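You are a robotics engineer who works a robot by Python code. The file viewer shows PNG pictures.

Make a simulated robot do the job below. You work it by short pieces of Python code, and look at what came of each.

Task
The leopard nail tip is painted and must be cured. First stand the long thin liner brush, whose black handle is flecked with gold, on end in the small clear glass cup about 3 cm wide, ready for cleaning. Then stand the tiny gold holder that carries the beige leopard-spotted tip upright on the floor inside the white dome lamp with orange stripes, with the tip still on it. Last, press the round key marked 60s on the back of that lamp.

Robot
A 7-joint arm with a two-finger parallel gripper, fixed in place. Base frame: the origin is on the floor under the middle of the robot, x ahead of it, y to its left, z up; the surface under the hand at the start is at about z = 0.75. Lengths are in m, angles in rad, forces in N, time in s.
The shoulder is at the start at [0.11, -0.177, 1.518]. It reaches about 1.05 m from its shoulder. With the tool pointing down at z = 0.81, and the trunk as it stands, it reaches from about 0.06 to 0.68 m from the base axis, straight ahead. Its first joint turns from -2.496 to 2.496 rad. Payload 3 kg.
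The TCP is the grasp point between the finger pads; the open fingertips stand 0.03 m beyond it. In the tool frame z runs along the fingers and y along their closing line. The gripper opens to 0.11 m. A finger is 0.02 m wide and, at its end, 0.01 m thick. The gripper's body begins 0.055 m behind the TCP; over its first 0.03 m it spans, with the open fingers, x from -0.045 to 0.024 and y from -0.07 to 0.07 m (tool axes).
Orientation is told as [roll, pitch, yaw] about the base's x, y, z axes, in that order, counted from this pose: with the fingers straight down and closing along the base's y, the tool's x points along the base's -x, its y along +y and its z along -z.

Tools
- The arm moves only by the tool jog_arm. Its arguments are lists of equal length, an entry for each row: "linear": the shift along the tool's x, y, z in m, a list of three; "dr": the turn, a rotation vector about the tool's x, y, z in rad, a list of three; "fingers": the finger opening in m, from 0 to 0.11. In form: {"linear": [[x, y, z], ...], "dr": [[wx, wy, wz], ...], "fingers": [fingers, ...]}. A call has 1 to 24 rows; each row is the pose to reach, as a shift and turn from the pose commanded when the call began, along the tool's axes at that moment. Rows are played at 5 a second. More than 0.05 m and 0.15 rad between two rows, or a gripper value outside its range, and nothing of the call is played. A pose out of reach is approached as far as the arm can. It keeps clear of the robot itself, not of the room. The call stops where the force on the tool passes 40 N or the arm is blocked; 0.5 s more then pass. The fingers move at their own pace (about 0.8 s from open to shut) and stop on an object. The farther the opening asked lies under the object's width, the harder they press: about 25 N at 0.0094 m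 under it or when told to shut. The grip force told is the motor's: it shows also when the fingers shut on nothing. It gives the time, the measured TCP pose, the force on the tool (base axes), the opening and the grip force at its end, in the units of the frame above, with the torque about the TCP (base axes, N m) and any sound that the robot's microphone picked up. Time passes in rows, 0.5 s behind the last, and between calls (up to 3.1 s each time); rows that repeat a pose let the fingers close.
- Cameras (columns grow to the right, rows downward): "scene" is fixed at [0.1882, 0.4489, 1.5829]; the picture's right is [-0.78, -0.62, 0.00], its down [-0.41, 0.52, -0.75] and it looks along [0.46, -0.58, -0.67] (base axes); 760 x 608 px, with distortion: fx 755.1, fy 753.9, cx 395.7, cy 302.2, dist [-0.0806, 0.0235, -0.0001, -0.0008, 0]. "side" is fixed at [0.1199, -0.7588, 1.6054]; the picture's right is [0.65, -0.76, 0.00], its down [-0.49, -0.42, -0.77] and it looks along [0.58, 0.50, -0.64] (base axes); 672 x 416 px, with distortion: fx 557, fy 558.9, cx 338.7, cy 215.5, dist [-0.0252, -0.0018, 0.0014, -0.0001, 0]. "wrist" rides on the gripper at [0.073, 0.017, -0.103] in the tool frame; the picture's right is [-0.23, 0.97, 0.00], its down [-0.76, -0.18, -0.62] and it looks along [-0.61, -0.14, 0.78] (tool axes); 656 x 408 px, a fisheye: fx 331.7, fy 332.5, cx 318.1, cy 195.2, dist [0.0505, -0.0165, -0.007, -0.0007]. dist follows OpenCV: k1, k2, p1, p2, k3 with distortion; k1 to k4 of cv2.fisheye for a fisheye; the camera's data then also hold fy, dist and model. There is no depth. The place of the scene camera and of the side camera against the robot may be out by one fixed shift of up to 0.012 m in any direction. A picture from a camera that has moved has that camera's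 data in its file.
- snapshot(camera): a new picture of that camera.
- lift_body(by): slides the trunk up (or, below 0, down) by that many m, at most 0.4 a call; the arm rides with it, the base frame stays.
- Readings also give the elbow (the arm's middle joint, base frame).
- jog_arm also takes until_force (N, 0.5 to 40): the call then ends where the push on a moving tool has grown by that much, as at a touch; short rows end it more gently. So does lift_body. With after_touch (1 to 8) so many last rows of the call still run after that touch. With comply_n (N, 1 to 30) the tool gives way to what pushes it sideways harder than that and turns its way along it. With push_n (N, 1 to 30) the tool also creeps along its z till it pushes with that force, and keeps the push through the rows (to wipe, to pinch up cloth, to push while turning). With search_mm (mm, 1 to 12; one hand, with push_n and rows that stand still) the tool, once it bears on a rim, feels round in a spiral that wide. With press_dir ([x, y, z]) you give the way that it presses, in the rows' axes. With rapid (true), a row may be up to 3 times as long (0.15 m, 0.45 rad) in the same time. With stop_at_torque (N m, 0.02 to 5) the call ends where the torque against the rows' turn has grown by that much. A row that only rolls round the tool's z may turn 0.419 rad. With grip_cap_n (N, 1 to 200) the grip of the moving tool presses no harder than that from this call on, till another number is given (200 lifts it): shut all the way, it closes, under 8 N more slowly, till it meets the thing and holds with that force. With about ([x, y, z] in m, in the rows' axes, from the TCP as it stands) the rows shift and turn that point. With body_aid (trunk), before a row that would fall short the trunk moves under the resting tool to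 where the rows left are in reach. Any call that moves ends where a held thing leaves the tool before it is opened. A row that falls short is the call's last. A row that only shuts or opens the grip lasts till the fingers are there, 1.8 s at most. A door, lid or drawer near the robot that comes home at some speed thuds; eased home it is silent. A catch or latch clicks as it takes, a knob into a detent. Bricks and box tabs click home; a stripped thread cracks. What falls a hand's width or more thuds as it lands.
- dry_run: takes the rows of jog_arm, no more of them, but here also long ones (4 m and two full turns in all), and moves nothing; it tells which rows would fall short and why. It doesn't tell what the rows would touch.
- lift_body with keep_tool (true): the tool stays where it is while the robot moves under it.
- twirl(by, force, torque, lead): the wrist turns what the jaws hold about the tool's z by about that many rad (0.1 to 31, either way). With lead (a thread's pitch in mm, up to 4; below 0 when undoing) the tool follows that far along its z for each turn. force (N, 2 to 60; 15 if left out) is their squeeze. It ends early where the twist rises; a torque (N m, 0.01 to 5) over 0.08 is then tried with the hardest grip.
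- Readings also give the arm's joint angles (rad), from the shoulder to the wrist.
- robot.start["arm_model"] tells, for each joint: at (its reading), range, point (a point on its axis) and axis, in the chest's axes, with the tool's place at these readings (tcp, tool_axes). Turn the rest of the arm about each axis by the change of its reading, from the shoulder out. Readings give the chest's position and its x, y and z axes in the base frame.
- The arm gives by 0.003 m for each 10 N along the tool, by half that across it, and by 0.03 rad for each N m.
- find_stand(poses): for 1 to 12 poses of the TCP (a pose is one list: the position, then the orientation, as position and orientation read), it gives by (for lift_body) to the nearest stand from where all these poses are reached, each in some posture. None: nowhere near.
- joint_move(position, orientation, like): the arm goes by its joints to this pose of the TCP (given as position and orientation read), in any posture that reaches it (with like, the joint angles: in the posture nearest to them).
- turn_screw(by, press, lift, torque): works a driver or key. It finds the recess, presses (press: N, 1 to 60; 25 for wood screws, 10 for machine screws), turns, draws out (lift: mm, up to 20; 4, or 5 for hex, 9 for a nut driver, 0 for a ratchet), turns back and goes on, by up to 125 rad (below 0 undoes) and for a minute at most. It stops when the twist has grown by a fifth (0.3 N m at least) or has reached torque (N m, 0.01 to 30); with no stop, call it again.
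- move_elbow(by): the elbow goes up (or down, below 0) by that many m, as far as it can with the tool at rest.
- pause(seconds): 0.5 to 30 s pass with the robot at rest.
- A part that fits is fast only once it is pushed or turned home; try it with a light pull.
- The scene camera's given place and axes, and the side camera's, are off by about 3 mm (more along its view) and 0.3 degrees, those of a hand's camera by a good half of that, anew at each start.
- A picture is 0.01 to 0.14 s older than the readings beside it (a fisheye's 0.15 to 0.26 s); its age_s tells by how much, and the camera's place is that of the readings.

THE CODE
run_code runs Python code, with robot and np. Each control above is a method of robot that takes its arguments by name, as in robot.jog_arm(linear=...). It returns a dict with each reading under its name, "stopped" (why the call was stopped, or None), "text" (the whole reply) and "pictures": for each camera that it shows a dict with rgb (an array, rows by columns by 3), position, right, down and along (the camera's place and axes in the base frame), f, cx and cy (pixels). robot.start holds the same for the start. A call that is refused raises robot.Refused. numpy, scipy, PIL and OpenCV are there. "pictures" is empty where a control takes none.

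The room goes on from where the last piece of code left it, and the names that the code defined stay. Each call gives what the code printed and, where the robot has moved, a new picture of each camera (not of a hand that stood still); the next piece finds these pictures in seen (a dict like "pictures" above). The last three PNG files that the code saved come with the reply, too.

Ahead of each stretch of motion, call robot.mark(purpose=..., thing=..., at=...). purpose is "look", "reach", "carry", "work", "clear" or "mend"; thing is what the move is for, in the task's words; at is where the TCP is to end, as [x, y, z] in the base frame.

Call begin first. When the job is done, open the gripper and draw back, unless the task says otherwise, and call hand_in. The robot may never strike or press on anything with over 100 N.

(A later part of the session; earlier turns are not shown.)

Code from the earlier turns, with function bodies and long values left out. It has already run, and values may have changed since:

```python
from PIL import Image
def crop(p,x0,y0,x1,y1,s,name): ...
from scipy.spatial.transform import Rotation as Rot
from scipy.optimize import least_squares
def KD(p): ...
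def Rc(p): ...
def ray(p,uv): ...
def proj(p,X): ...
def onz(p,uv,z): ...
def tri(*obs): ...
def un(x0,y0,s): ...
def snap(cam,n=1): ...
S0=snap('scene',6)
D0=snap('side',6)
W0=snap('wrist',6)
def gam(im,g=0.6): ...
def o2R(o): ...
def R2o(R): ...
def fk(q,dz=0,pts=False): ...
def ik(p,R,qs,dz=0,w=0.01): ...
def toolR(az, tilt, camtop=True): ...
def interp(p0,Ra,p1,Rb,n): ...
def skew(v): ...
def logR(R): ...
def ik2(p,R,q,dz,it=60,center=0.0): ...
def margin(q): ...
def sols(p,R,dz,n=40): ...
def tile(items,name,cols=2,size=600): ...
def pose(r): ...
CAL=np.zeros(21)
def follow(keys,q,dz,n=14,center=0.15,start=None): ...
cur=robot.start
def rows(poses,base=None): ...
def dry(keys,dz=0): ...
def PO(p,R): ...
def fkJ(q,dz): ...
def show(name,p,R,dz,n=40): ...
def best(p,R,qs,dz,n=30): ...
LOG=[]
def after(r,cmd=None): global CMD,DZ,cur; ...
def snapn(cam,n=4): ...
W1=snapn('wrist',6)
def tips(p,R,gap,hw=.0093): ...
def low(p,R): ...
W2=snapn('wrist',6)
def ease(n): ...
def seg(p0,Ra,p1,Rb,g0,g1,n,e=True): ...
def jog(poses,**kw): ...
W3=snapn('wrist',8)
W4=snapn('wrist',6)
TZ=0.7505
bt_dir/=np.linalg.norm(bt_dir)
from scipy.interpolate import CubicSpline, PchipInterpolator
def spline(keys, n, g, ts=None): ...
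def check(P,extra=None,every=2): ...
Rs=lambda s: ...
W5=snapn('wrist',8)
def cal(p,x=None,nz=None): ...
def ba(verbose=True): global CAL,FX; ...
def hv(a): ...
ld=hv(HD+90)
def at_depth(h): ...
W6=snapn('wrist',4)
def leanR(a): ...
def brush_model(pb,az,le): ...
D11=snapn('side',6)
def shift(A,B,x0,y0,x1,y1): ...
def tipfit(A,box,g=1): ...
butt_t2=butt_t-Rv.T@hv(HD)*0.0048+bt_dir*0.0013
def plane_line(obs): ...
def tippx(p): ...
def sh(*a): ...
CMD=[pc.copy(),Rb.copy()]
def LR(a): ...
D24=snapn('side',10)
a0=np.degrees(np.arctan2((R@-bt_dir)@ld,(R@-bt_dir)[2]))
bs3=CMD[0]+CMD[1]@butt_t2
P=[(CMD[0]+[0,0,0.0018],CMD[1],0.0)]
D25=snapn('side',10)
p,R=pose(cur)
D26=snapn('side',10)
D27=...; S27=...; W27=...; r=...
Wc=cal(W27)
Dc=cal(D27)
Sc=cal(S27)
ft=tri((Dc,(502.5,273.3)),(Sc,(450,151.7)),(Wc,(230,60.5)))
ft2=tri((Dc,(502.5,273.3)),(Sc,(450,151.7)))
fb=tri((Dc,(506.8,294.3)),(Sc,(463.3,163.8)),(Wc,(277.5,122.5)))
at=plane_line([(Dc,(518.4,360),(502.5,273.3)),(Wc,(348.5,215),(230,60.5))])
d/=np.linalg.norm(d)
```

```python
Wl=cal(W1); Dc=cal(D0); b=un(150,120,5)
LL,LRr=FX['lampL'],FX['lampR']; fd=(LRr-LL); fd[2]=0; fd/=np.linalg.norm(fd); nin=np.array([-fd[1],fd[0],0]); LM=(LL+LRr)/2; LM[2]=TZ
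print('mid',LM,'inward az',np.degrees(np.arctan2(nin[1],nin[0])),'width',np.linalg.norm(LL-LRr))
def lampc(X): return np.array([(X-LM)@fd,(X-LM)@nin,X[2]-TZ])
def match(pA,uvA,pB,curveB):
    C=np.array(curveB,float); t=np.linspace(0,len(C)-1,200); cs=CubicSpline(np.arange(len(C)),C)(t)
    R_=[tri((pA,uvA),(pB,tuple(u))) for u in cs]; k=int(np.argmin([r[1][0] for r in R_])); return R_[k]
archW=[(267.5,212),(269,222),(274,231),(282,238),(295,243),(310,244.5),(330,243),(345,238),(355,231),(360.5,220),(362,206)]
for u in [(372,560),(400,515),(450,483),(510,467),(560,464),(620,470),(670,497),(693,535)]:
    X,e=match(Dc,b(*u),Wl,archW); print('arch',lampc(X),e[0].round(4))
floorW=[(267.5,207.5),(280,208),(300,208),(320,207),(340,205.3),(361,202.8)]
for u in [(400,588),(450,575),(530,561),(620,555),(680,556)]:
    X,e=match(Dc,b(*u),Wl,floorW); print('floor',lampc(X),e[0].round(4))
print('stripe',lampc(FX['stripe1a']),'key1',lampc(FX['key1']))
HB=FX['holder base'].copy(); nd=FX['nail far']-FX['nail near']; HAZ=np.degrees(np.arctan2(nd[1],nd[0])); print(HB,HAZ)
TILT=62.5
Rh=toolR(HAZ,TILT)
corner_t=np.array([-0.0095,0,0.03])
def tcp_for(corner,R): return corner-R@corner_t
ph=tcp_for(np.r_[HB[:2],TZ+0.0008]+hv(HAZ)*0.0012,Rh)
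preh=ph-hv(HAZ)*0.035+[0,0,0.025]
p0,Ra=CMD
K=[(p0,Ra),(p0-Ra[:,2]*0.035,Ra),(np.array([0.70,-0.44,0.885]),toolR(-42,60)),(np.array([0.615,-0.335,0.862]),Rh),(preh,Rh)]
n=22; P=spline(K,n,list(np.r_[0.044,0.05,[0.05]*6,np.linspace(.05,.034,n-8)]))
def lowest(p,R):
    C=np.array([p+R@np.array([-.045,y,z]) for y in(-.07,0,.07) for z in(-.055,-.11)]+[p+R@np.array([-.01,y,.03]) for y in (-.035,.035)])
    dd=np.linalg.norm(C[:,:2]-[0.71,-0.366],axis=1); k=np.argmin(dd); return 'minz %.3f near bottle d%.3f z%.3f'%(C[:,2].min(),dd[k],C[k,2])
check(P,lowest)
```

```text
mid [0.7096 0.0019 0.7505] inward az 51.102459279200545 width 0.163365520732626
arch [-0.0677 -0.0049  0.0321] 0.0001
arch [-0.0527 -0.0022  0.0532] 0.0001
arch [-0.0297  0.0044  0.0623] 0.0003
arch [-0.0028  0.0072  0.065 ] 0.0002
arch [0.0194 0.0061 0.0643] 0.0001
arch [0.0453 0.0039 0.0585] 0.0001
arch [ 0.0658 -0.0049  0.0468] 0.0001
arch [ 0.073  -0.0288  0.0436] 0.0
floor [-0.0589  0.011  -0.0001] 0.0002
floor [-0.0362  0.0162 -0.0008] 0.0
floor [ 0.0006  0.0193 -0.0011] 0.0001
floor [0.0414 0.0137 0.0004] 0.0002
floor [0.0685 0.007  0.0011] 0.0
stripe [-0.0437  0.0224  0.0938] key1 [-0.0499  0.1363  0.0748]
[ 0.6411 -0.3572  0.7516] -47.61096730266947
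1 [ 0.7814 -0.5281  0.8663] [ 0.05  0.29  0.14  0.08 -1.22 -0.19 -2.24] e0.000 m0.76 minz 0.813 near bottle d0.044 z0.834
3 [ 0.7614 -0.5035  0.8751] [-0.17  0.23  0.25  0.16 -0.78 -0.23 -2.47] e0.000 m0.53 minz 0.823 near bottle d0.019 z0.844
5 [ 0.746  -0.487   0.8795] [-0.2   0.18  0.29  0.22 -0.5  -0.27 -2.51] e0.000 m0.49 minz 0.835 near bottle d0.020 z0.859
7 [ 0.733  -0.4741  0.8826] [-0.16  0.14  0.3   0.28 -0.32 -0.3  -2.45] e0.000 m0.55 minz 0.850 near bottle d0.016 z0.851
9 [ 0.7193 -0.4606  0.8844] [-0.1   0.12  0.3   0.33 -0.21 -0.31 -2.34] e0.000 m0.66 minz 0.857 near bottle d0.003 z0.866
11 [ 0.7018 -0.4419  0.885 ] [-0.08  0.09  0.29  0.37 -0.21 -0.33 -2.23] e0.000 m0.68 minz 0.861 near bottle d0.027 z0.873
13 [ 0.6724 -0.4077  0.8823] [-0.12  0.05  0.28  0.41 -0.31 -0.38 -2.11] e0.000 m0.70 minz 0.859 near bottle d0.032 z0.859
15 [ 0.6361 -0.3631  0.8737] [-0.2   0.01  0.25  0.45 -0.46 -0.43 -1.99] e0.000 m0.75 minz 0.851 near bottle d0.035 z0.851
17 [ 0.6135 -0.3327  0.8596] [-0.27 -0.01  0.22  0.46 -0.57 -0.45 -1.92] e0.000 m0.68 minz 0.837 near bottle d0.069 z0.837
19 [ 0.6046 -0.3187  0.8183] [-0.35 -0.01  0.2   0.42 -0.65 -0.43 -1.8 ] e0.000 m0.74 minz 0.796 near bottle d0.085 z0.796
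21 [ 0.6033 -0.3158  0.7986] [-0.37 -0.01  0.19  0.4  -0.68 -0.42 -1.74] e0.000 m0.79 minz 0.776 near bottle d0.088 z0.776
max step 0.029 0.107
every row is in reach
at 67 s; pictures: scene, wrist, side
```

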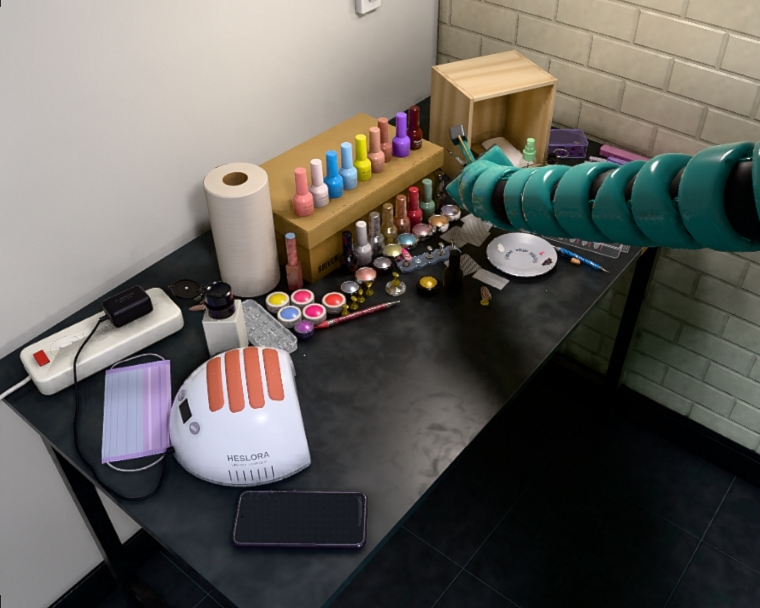

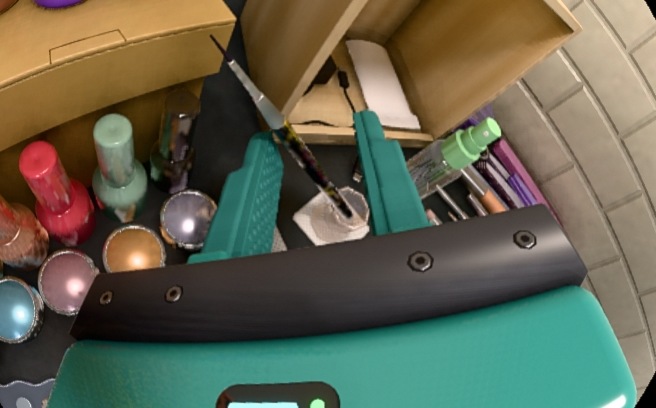

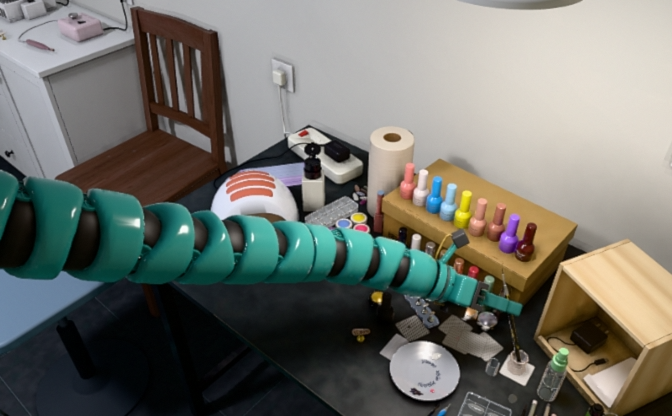

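```python
K=[(p0,Ra),(p0-Ra[:,2]*0.035+[0,0,0.004],Ra),(np.array([0.692,-0.447,0.895]),toolR(-42,60)),(np.array([0.612,-0.337,0.865]),Rh),(preh,Rh)]
n=21; P=[(p0-Ra[:,2]*0.0005,Ra,0.048)]+spline(K,n,list(np.r_[[0.05]*7,np.linspace(.05,.034,n-7)]))
print(robot.dry_run(**rows(P))['text'])
robot.mark(purpose='clear',thing='liner brush',at=K[1][0].tolist())
robot.mark(purpose='reach',thing='gold holder with the leopard tip',at=ph.tolist())
r=jog(P)
W28=snapn('wrist',10); S28=snapn('scene',10); D28=snapn('side',10)
uv=proj(cal(W28),HB+[0,0,0.012])[0]
tile([(cal(W28),uv[0],uv[1],55,.8,[[HB,FX['nail far'],FX['nail near']]]),(cal(S28),477,175,38,.8),(cal(D28),512,320,55,.8)],'a.png',2,750)
```

```text
every row is in reach
time_s: 73.4
position: [0.6022, -0.3177, 0.8001]
orientation: [-0.018, 1.09, 2.298]
contact_force: [0.3, -0.8, -0.6]
moment: [0.0, 0.0, 0.02]
finger_gap: 0.0342
gripper_force: 0.1
joint angles: [0.019, 0.002, -0.096, 0.396, -1.122, -0.307, -2.002]
elbow: [0.2454, -0.1388, 0.919]
joints allow a turn about the tool's z of: [5.061, -1.92]
trunk travel left (down, up): [-0.765, 0.125]
chest position: [0.0018, -0.0017, 1.3703]
chest axes: [[1.0, 0.0, -0.0011], [0.0, 1.0, 0.0014], [0.0011, -0.0014, 1.0]]
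err [-0.0011 -0.0019  0.0015] [ 0.0062 -0.0056  0.0033]
model err [-0.0022  0.0035 -0.0046] DZ -0.0635
at 73 s; pictures: scene, wrist, side, a.png
```

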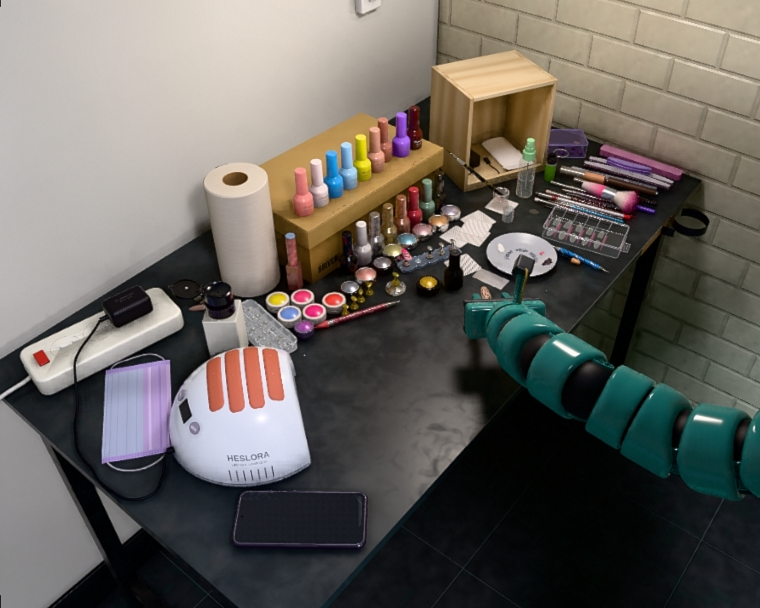

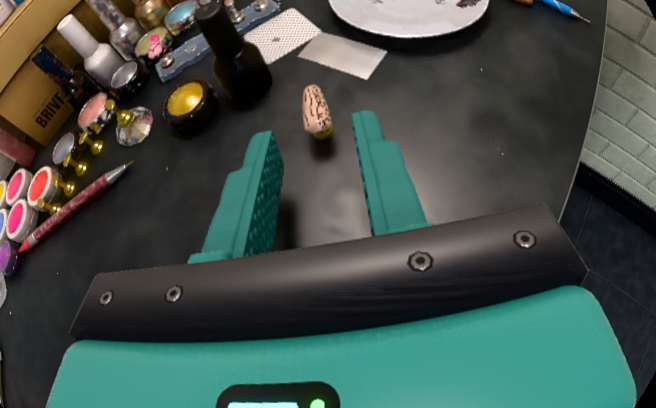

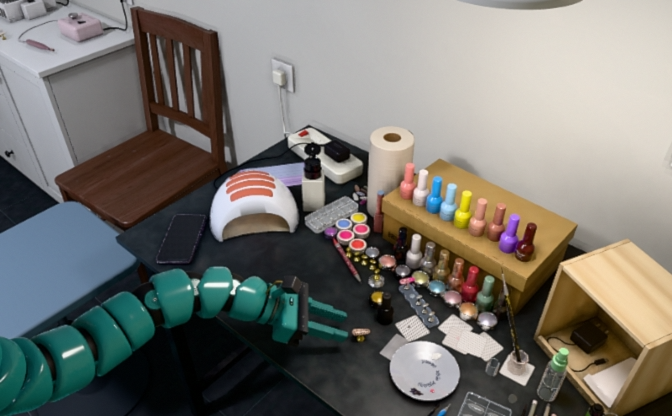

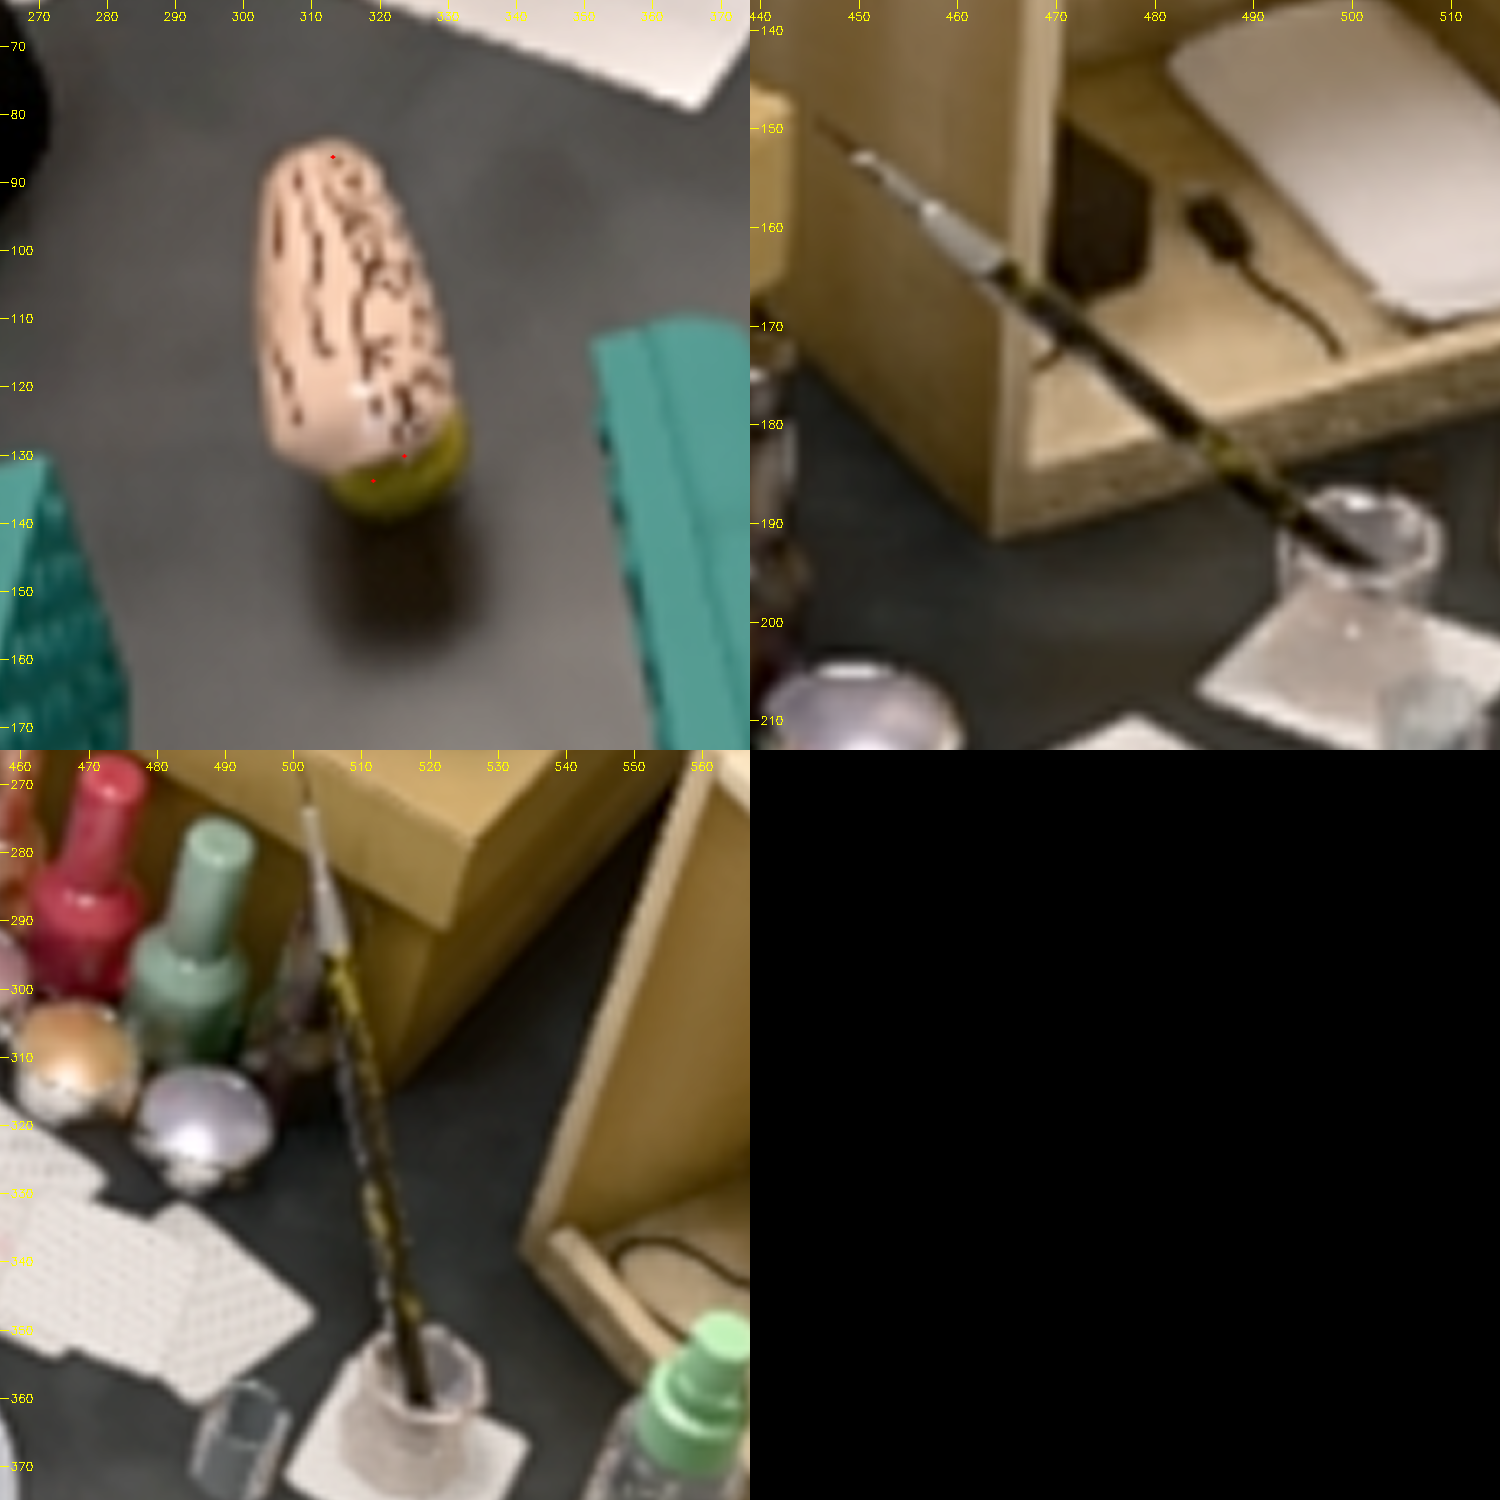

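```python
at=plane_line([(cal(D28),(518.2,359),(502.3,273.3)),(cal(S28),(498.5,192.3),(450,152.6))])
d=at(.88)-at(.77); d/=np.linalg.norm(d); print('lean',np.degrees(np.arccos(d[2])),'az',np.degrees(np.arctan2(d[1],d[0])),at(.766),at(.782))
print('moved',sh(D27,D28,498,270,511,292),sh(S27,S28,446,148,463,164))
Wc=cal(W28)
def hc(X): return np.array([(X-HB)@hv(HAZ),(X-HB)@hv(HAZ+90),X[2]-TZ])
for u in [(313,83.7),(305,87),(302,100),(301.5,112),(304,128.5),(312,132.3),(322,129.5),(330.8,123),(329,112),(325,99),(320,88)]:
    print('nail',u,hc(onz(Wc,u,0.7695)),hc(onz(Wc,u,0.774)))
E=np.array([onz(Wc,u,0.7515) for u in [(312.3,133),(315.5,137.5),(321,139.2),(327,137.8),(331.3,134),(333,128),(331.7,123)]])
f=least_squares(lambda x:np.hypot(E[:,0]-x[0],E[:,1]-x[1])-x[2],[HB[0],HB[1],.007]); print('base',hc(np.r_[f.x[:2],.7515]),f.x[2])
for w,uvs in [(W3,[(64.7,165),(89,166),(66.8,172),(83,174),(70,183),(76.3,184)]),(W2,[(106.5,103),(127.5,103)])]:
    for i in range(0,len(uvs),2):
        o,d1=ray(cal(w),uvs[i]); o,d2=ray(cal(w),uvs[i+1]); n=(HB-o); n[2]=0; n/=np.linalg.norm(n)
        X1=o+d1*((HB-o)@n)/(d1@n); X2=o+d2*((HB-o)@n)/(d2@n); print('w',np.linalg.norm((X1-X2)[:2]),X1[2]-TZ,X2[2]-TZ)
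tile([(cal(W3),72,187,36,.6),(cal(W2),110,117,36,.6),(cal(W28),317,112,36,.6),(cal(D28),352,332,18,.7,[tips(*pose(cur),.0345)])],'a.png',2,750)
```

```text
lean 44.896666963115074 az 53.72888194118626 [ 0.7646 -0.6174  0.766 ] [ 0.774  -0.6045  0.782 ]
moved [-0.2738 -0.2268] [0.1175 0.3886]
nail (313, 83.7) [0.0214 0.0001 0.019 ] [ 0.0171 -0.0005  0.0235]
nail (305, 87) [0.0202 0.005  0.019 ] [0.016  0.0043 0.0235]
nail (302, 100) [0.0109 0.0076 0.019 ] [0.0069 0.0067 0.0235]
nail (301.5, 112) [0.0024 0.0086 0.019 ] [-0.0013  0.0077  0.0235]
nail (304, 128.5) [-0.0091  0.0081  0.019 ] [-0.0124  0.0073  0.0235]
nail (312, 132.3) [-0.0126  0.0041  0.019 ] [-0.0158  0.0033  0.0235]
nail (322, 129.5) [-0.0122 -0.0014  0.019 ] [-0.0154 -0.0019  0.0235]
nail (330.8, 123) [-0.0092 -0.0065  0.019 ] [-0.0126 -0.0069  0.0235]
nail (329, 112) [-0.0018 -0.0064  0.019 ] [-0.0053 -0.0068  0.0235]
nail (325, 99) [ 0.0079 -0.0054  0.019 ] [ 0.004  -0.0058  0.0235]
nail (320, 88) [ 0.0168 -0.0035  0.019 ] [ 0.0127 -0.004   0.0235]
base [0.0006 0.0005 0.001 ] 0.006547240792325637
w 0.013332081101573794 0.002089802223340431 -0.0008361831085782478
w 0.008968218008220221 0.005698179463657693 0.004591455750457496
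w 0.003468563844870382 0.011308399987412399 0.011041598481553505
w 0.01329447636792165 0.002728804341131541 -0.0014978544012398398
at 73 s; pictures: a.png
```

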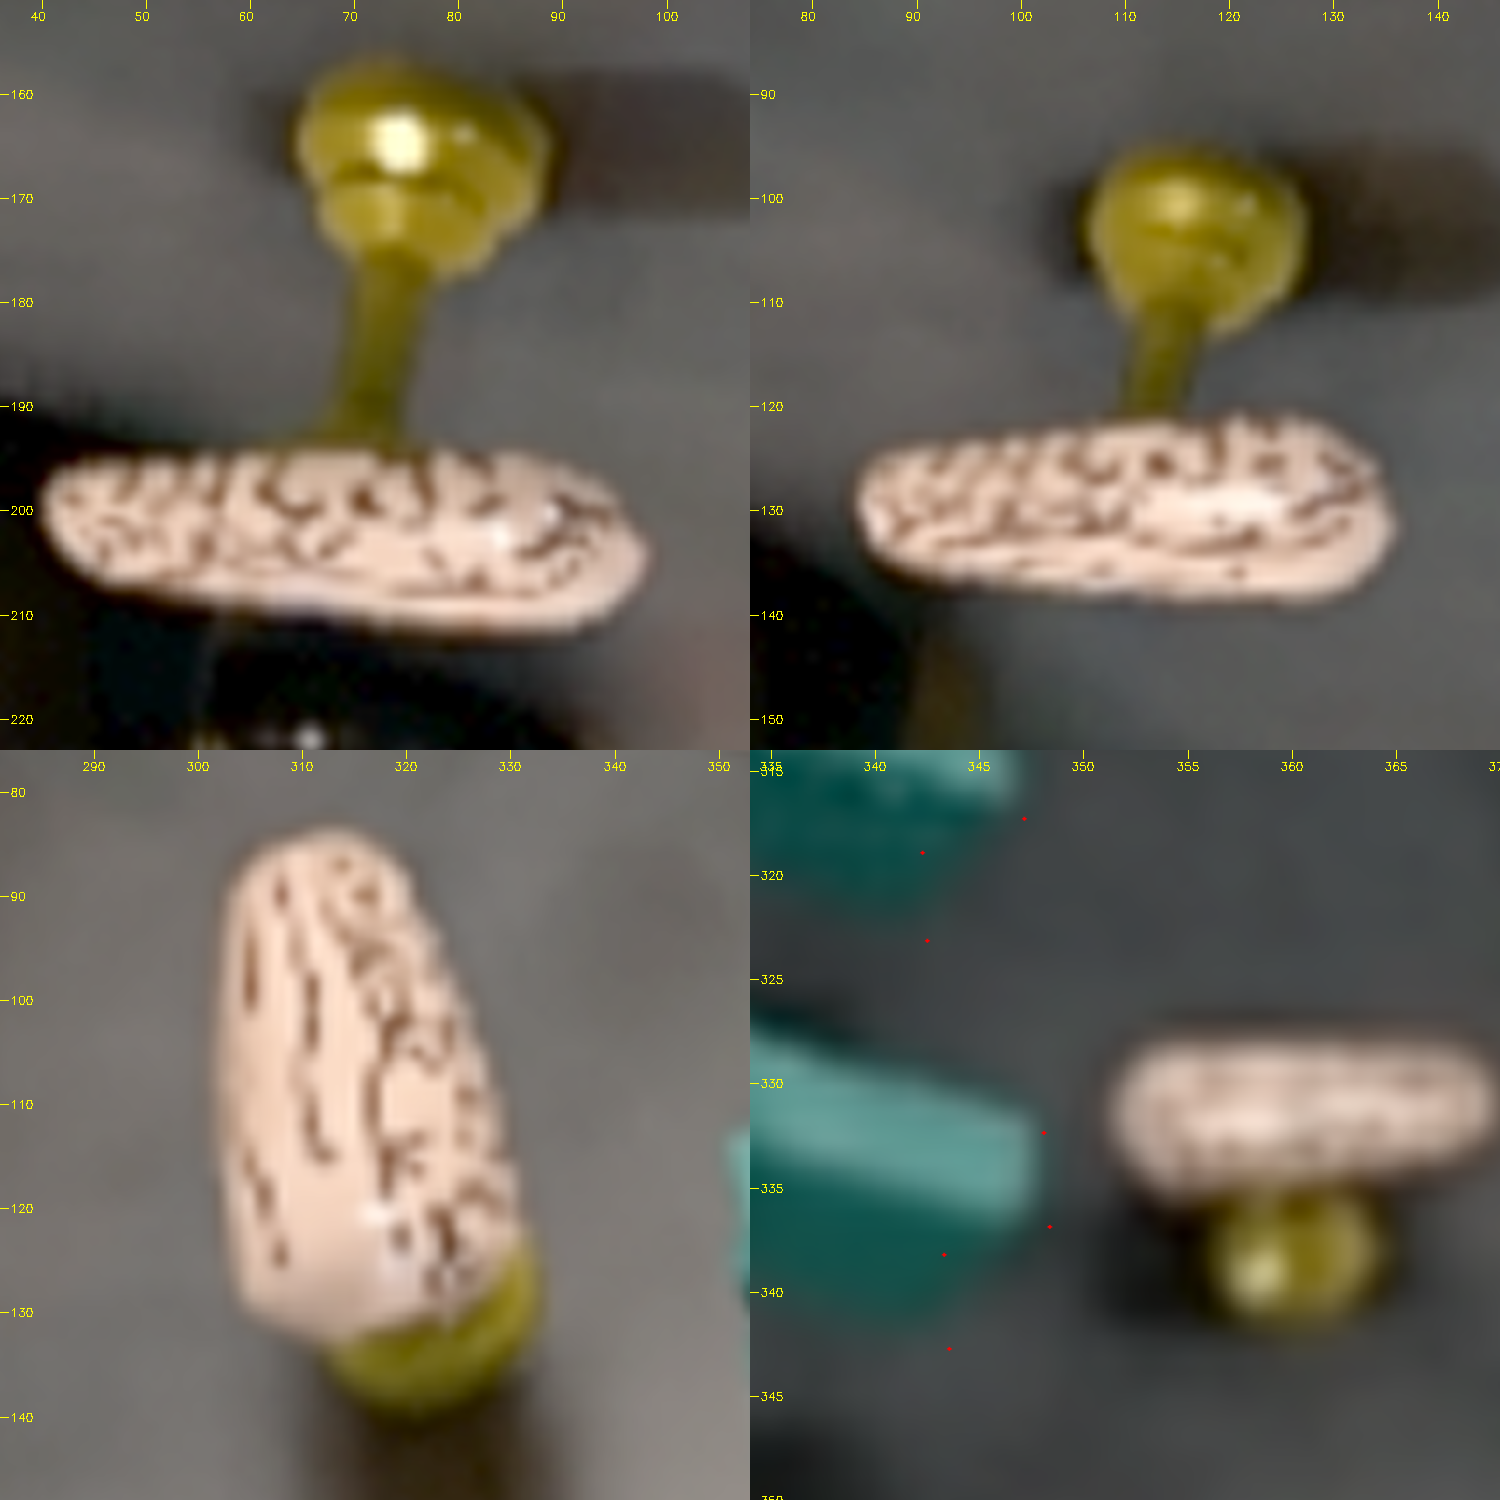

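```python
from scipy.ndimage import map_coordinates
S28=snapn('scene',16); D28=snapn('side',16)
def strip(A,u1,u2,hw=7,ss=8):
    u1=np.array(u1,float);u2=np.array(u2,float); Lg=np.linalg.norm(u2-u1); t=(u2-u1)/Lg; n=np.array([-t[1],t[0]])
    s=np.arange(-10,Lg+10,1/ss); w=np.arange(-hw,hw+1e-9,1/ss)
    U=u1[None,None]+s[None,:,None]*t+w[:,None,None]*n
    return np.stack([map_coordinates(A['rgb'][...,k].astype(float),[U[...,1],U[...,0]],order=3) for k in range(3)],-1),s,w,t,n
out=[];ends={}
for nm,A,B,u1,u2 in [('scene',S28,S0,(450,152.6),(498.5,192.3)),('side',D28,D0,(502.3,273.3),(518.2,359))]:
    a_,s,w,t,n=strip(A,u1,u2,ss=12); b_=strip(B,u1,u2,ss=12)[0]
    g=np.median(a_[[0,1,2,-1,-2,-3]].sum(-1)/np.maximum(b_[[0,1,2,-1,-2,-3]].sum(-1),1))
    df=np.abs(np.log((a_+15)/(b_*g+15))).sum(-1)
    im=np.vstack([gam(np.clip(a_,0,255),.6),np.repeat(np.clip(df*120,0,255)[...,None],3,2).astype(np.uint8)])
    for y in (len(w)//2,len(w)+len(w)//2): im[y,::6]=(255,0,0)
    out.append(im)
Wd_=max(o.shape[1] for o in out)
Image.fromarray(np.vstack([np.pad(o,((0,4),(0,Wd_-o.shape[1]),(0,0))) for o in out])).save('a.png')
```

```text
at 73 s; pictures: a.png
```

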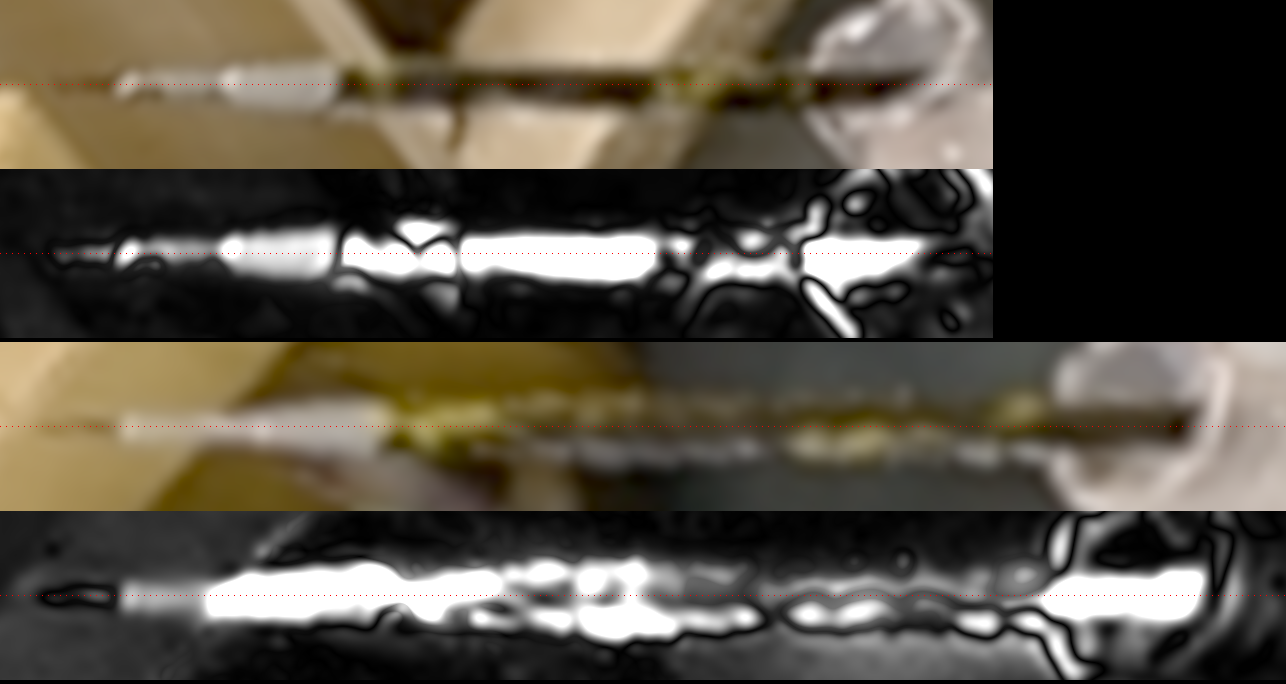

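```python
p,R=pose(cur); Wc=cal(W28)
print('finger corners',proj(Wc,[p+R@np.array([.0093,s*.0171,.03]) for s in(-1,1)]),'seen (271.3,130.3) (351,113.3)')
Hc=HB+hv(HAZ)*0.0006+hv(HAZ+90)*0.0006; Hc[2]=TZ
CMD=[p,R]
ph=tcp_for(np.r_[Hc[:2],TZ+0.0008]+hv(HAZ)*0.0015,Rh)
pa=ph+[0,0,0.003]
K=[(p,R),(p+(pa-p)*np.array([.45,.45,.65]),Rh),(pa,Rh)]
P=spline(K,8,list(np.linspace(.031,.028,8)))
P=[(a_,b_,0.028) for a_,b_,g in P]
r=jog(P)
W29=snapn('wrist',10); D29=snapn('side',10)
p,R=pose(cur)
ringH=[Hc+0.0065*hv(a)+[0,0,0.001] for a in range(0,360,20)]
T=[p+R@np.array([x,s*cur['finger_gap']/2,.03]) for s in(-1,1) for x in(-.0093,.0093)]
tile([(cal(W29),320,145,50,.7,[ringH,T]),(cal(D29),355,332,20,.7,[ringH,tips(p,R,.028)])],'a.png',2,750)
```

```text
finger corners [[277.9968 128.74  ]
 [353.0208 112.577 ]] seen (271.3,130.3) (351,113.3)
time_s: 75.4
position: [0.6286, -0.3405, 0.7765]
orientation: [0.004, 1.086, 2.313]
contact_force: [0.0, 0.5, -0.7]
moment: [-0.02, 0.04, 0.02]
finger_gap: 0.0283
gripper_force: 0.2
joint angles: [0.063, 0.037, -0.059, 0.342, -1.117, -0.284, -1.908]
elbow: [0.2773, -0.1587, 0.9191]
joints allow a turn about the tool's z of: [4.887, -2.094]
trunk travel left (down, up): [-0.765, 0.125]
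chest position: [0.0019, -0.0018, 1.3703]
chest axes: [[1.0, 0.0, -0.0012], [0.0, 1.0, 0.0015], [0.0012, -0.0015, 1.0]]
err [ 0.0006  0.0015 -0.0001] [ 0.0023  0.0046 -0.0012]
model err [-0.0036 -0.0005 -0.005 ] DZ -0.0635
at 75 s; pictures: scene, wrist, side, a.png
```

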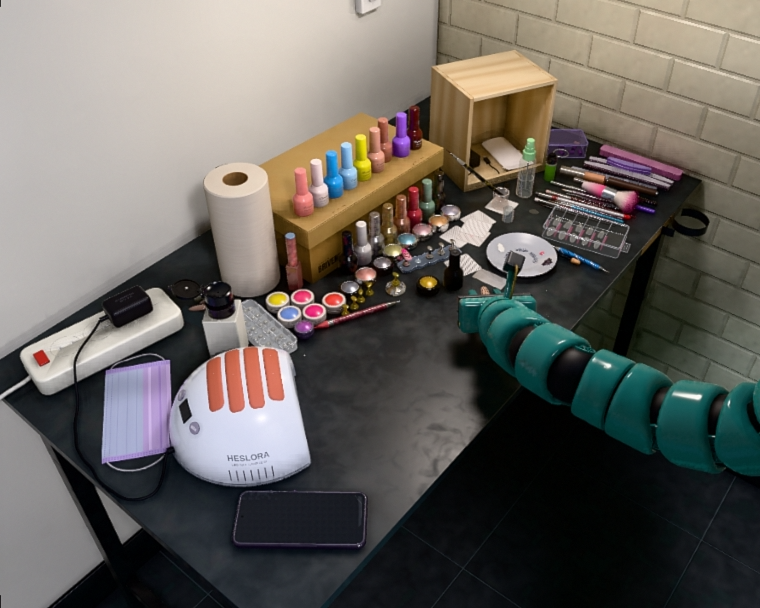

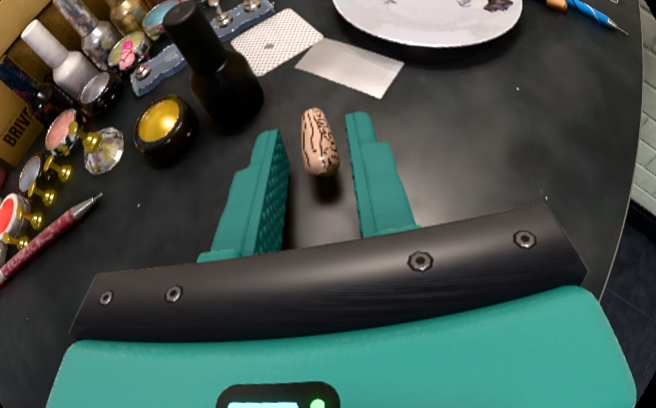

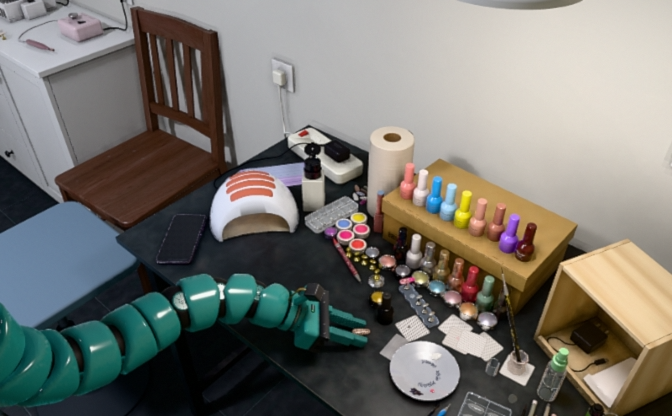

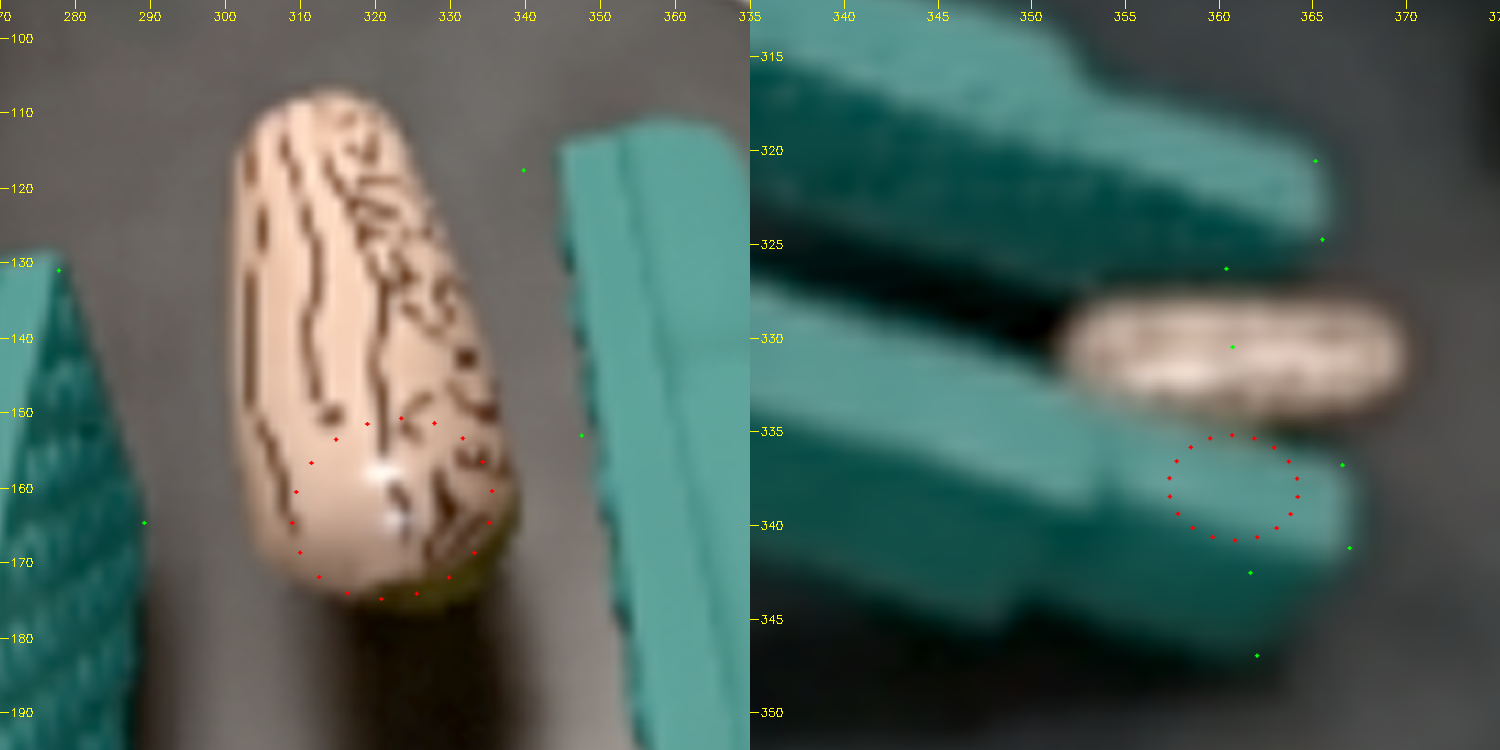

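```python
p_,R_=pose(robot.start)
WT=dict(W0); WT.update(position=np.array([0.073,0.017,-0.103]))
# mount axes from the mean over all wrist pictures
prs=[(W0,robot.start),(W1,LOG[0]),(W2,LOG[1]),(W3,LOG[3]),(W4,LOG[4]),(W5,LOG[5]),(W6,LOG[6]),(W28,LOG[-2]),(W29,LOG[-1])]
Ms=[pose(r)[1].T@Rc(w) for w,r in prs]; Ps=[pose(r)[1].T@(np.array(w['position'])-pose(r)[0]) for w,r in prs]
print(np.array(Ps))
Mm=Rot.from_matrix(Ms).mean().as_matrix(); print(Mm.T,[np.round(logR(m@Mm.T),3).tolist() for m in Ms])
OBS=[(.11,-1,1,(196.7,148.3)),(.11,-1,-1,(212.3,180.5)),(.11,1,1,(436.3,97.2)),(.11,1,-1,(437.7,136)),(.0342,-1,1,(271.3,130.3)),(.0342,1,1,(351,113.3)),(.0283,-1,1,(277.7,128.6)),(.0283,1,1,(344.6,114.3)),(.0283,-1,-1,(289.3,163))]
def wt(x):
    R=Mm@Rot.from_rotvec(x[3:6]).as_matrix(); q=dict(W0); q.update(position=np.array([0.073,0.017,-0.103])+Mm@x[:3],right=R[:,0],down=R[:,1],along=R[:,2]); return q
def f(x):
    q=wt(x); r=[(x[:6]-CAL[15:])/np.array([.001,.001,.0017,.002,.002,.002]),[(x[7]-.0097)/.001]]
    for g,s,k,uv in OBS: r.append((proj(q,[k*x[7],s*(g/2+x[6]),.03])[0]-uv)/.7)
    return np.concatenate(r)
s_=least_squares(f,np.r_[CAL[15:],.001,.0095],x_scale=.001); print(s_.x,np.round(s_.fun[7:]*.7,1)); WT=wt(s_.x)
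def wcam(pic,p,R):
    q=dict(pic); M=R@Rc(WT); q.update(position=p+R@WT['position'],right=M[:,0],down=M[:,1],along=M[:,2]); return q
p,R=CMD; Wc=wcam(W29,p,R); cn=p+R@corner_t; print('corner',cn)
def gc(X): return np.array([(X-cn)@hv(HAZ),(X-cn)@hv(HAZ+90),X[2]-TZ])
for u in [(314,106.7),(302,116),(300,135),(300.7,153),(303.5,168),(315,174.3),(338.3,159),(336,146),(331,130),(324.5,114)]:
    print('nail',u,gc(onz(Wc,u,0.770)))
E=np.array([onz(Wc,u,0.7515) for u in [(317.5,174.8),(325,176.6),(332,174.8),(337,170),(339.5,163.5),(339,159.5)]])
f=least_squares(lambda x:np.hypot(E[:,0]-x[0],E[:,1]-x[1])-.0066,[HB[0],HB[1]]); print('base',gc(np.r_[f.x[:2],.7515]),f.fun)
```

```text
[[ 0.0726  0.0169 -0.1022]
 [ 0.0706  0.0171 -0.1044]
 [ 0.0706  0.0173 -0.1045]
 [ 0.0748  0.0172 -0.1022]
 [ 0.0731  0.0166 -0.1053]
 [ 0.0734  0.016  -0.103 ]
 [ 0.0737  0.0169 -0.1038]
 [ 0.0727  0.0149 -0.1037]
 [ 0.0734  0.0182 -0.1028]]
[[-0.2286  0.9735  0.0001]
 [-0.7611 -0.1787 -0.6235]
 [-0.607  -0.1426  0.7818]] [[-0.0, -0.0, -0.0], [-0.0, 0.001, 0.0], [0.001, 0.001, -0.001], [-0.001, -0.001, -0.001], [0.002, -0.002, 0.001], [0.001, 0.0, -0.0], [-0.0, 0.001, -0.001], [-0.002, -0.0, 0.002], [-0.001, 0.0, 0.0]]
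[0.0012 0.0006 0.0018 0.0002 0.0001 0.0003 0.001  0.0096] [ 0.1  0.2  0.1 -0.4 -0.2  0.4  0.1 -0.5 -0.  -0.2  0.2 -0.3 -0.2  0.1
 -0.1 -0.   0.1  0.8]
corner [ 0.643  -0.3584  0.7543]
nail (314, 106.7) [ 0.0176 -0.0022  0.0195]
nail (302, 116) [0.0138 0.0038 0.0195]
nail (300, 135) [0.0037 0.0055 0.0195]
nail (300.7, 153) [-0.0055  0.006   0.0195]
nail (303.5, 168) [-0.0129  0.0054  0.0195]
nail (315, 174.3) [-0.0168  0.0009  0.0195]
nail (338.3, 159) [-0.0119 -0.0093  0.0195]
nail (336, 146) [-0.0055 -0.0092  0.0195]
nail (331, 130) [ 0.0029 -0.0082  0.0195]
nail (324.5, 114) [ 0.0122 -0.0064  0.0195]
base [-0.0025 -0.0017  0.001 ] [-0.      0.      0.0001 -0.0001  0.      0.    ]
at 75 s; pictures: none, as the robot has not moved
```

```python
p0=CMD[0].copy(); dl=-hv(HAZ+90)*0.0016-hv(HAZ)*0.0009
P=[(p0+dl*min(1,(i+1)/3)-[0,0,0.0006*(i+1)],Rh,0.028) for i in range(11)]
r=jog(P,until_force=1.4)
W30=snapn('wrist',10)
p,R=pose(cur); print('corner',p+R@corner_t)
cn=p+R@corner_t; p=p+[0,0,TZ-cn[2]]; cn=p+Rh@corner_t
Wc=wcam(W30,p,Rh)
ringH=[np.r_[cn[:2],TZ+.001]-hv(HAZ)*0.0015+0.0066*hv(a) for a in range(0,360,20)]
mid=[np.r_[cn[:2],0.770]+hv(HAZ)*s+hv(HAZ+90)*t for s in(-.012,-.006,0) for t in(-.0075,.0075)]
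tile([(Wc,320,145,50,.7,[ringH,mid])],'a.png',1,800)
```

```text
time_s: 77.5
position: [0.6264, -0.3414, 0.7727]
orientation: [0.006, 1.086, 2.313]
contact_force: [-0.4, -0.5, 0.7]
moment: [0.01, 0.0, -0.04]
finger_gap: 0.0283
gripper_force: 0.1
joint angles: [0.058, 0.037, -0.058, 0.34, -1.124, -0.283, -1.89]
elbow: [0.2706, -0.1567, 0.9146]
joints allow a turn about the tool's z of: [4.887, -2.618]
trunk travel left (down, up): [-0.764, 0.126]
chest position: [0.0018, -0.0017, 1.3703]
chest axes: [[1.0, 0.0, -0.0011], [0.0, 1.0, 0.0014], [0.0011, -0.0014, 1.0]]
stopped in row 8: the force on the tool changed by as much as was asked; the commanded pose now lies on the row's line, as far along as the tool got
err [0.0002 0.001  0.0027] [ 0.0017  0.0053 -0.0029]
model err [-0.0014  0.0023 -0.003 ] DZ -0.0635
corner [ 0.6412 -0.3578  0.7503]
at 78 s; pictures: scene, wrist, side, a.png
```

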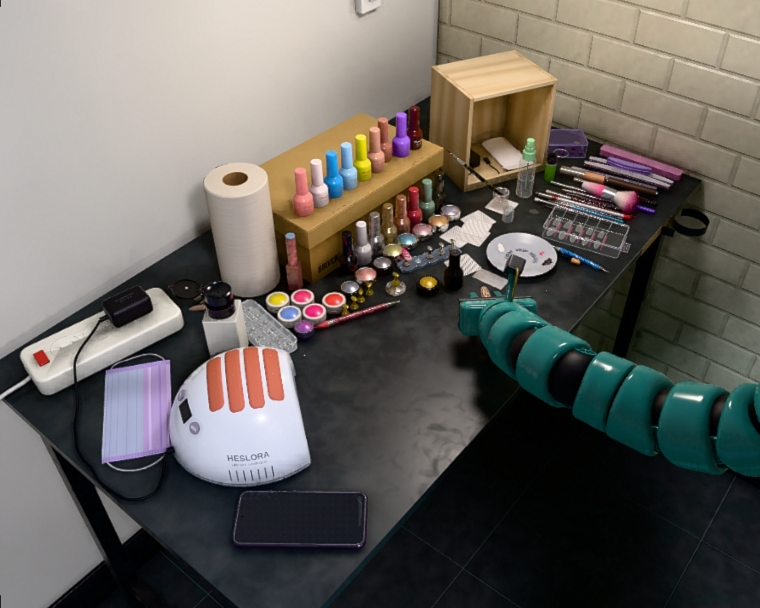

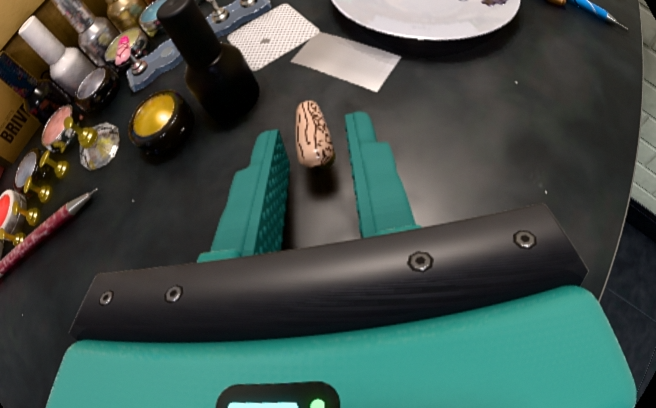

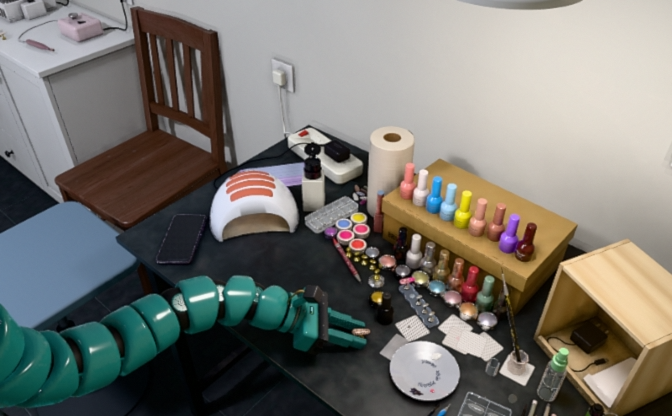

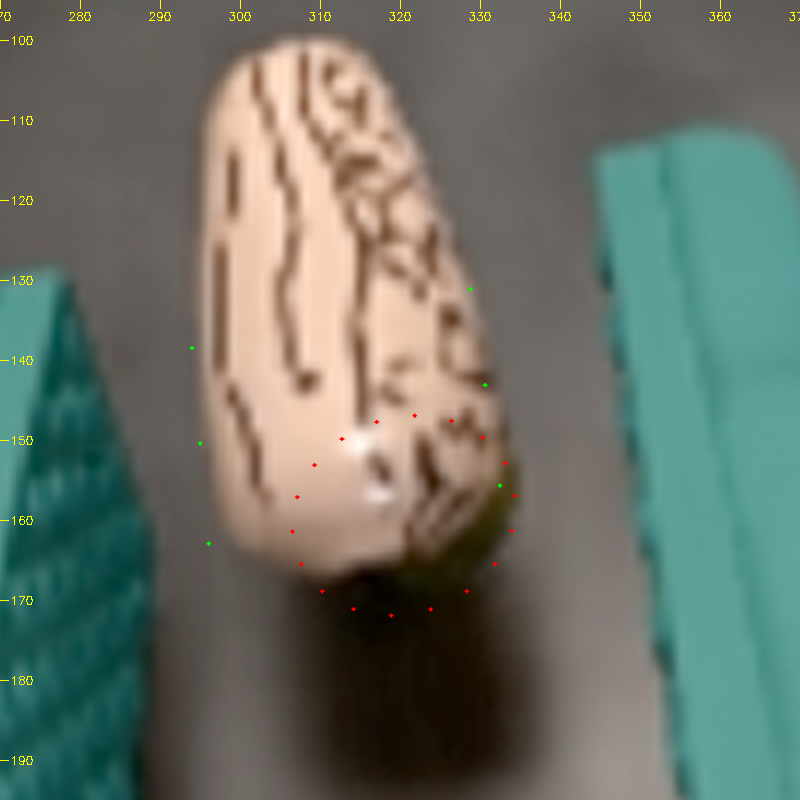

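```python
CMD[1]=Rh.copy(); p0=CMD[0].copy(); dl=hv(HAZ)*0.0019-hv(HAZ+90)*0.0003
r=jog([(p0+dl*s+[0,0,0.0006],Rh,g) for s,g in [(.3,.0245),(.8,.021),(1,.021)]])
W31=snapn('wrist',10)
p=np.array([0.,0,0]); cn=Rh@corner_t; p=-cn+[0,0,TZ+0.0005]; cn=p+Rh@corner_t
Wc=wcam(W31,p,Rh)
ringH=[np.r_[cn[:2],TZ+.001]-hv(HAZ)*0.0015+0.0066*hv(a) for a in range(0,360,20)]
mid=[np.r_[cn[:2],0.770]+hv(HAZ)*s+hv(HAZ+90)*t for s in(-.012,-.006,0) for t in(-.0075,.0075)]
tile([(Wc,320,145,50,.6,[ringH,mid])],'a.png',1,800)
```

```text
time_s: 79.3
position: [0.6278, -0.3442, 0.7744]
orientation: [0.005, 1.091, 2.315]
contact_force: [0.1, 0.7, 0.1]
moment: [0.02, -0.02, -0.04]
finger_gap: 0.0213
gripper_force: 0.0
joint angles: [0.059, 0.038, -0.054, 0.339, -1.122, -0.283, -1.888]
elbow: [0.2744, -0.1595, 0.9156]
joints allow a turn about the tool's z of: [4.887, -2.618]
trunk travel left (down, up): [-0.764, 0.126]
chest position: [0.0019, -0.0018, 1.3703]
chest axes: [[1.0, 0.0, -0.0012], [0.0, 1.0, 0.0014], [0.0012, -0.0014, 1.0]]
err [ 0.0003 -0.0012  0.0011] [-0.0017  0.0016 -0.0001]
model err [-0.0024  0.0015 -0.0041] DZ -0.0635
at 79 s; pictures: scene, wrist, side, a.png
```

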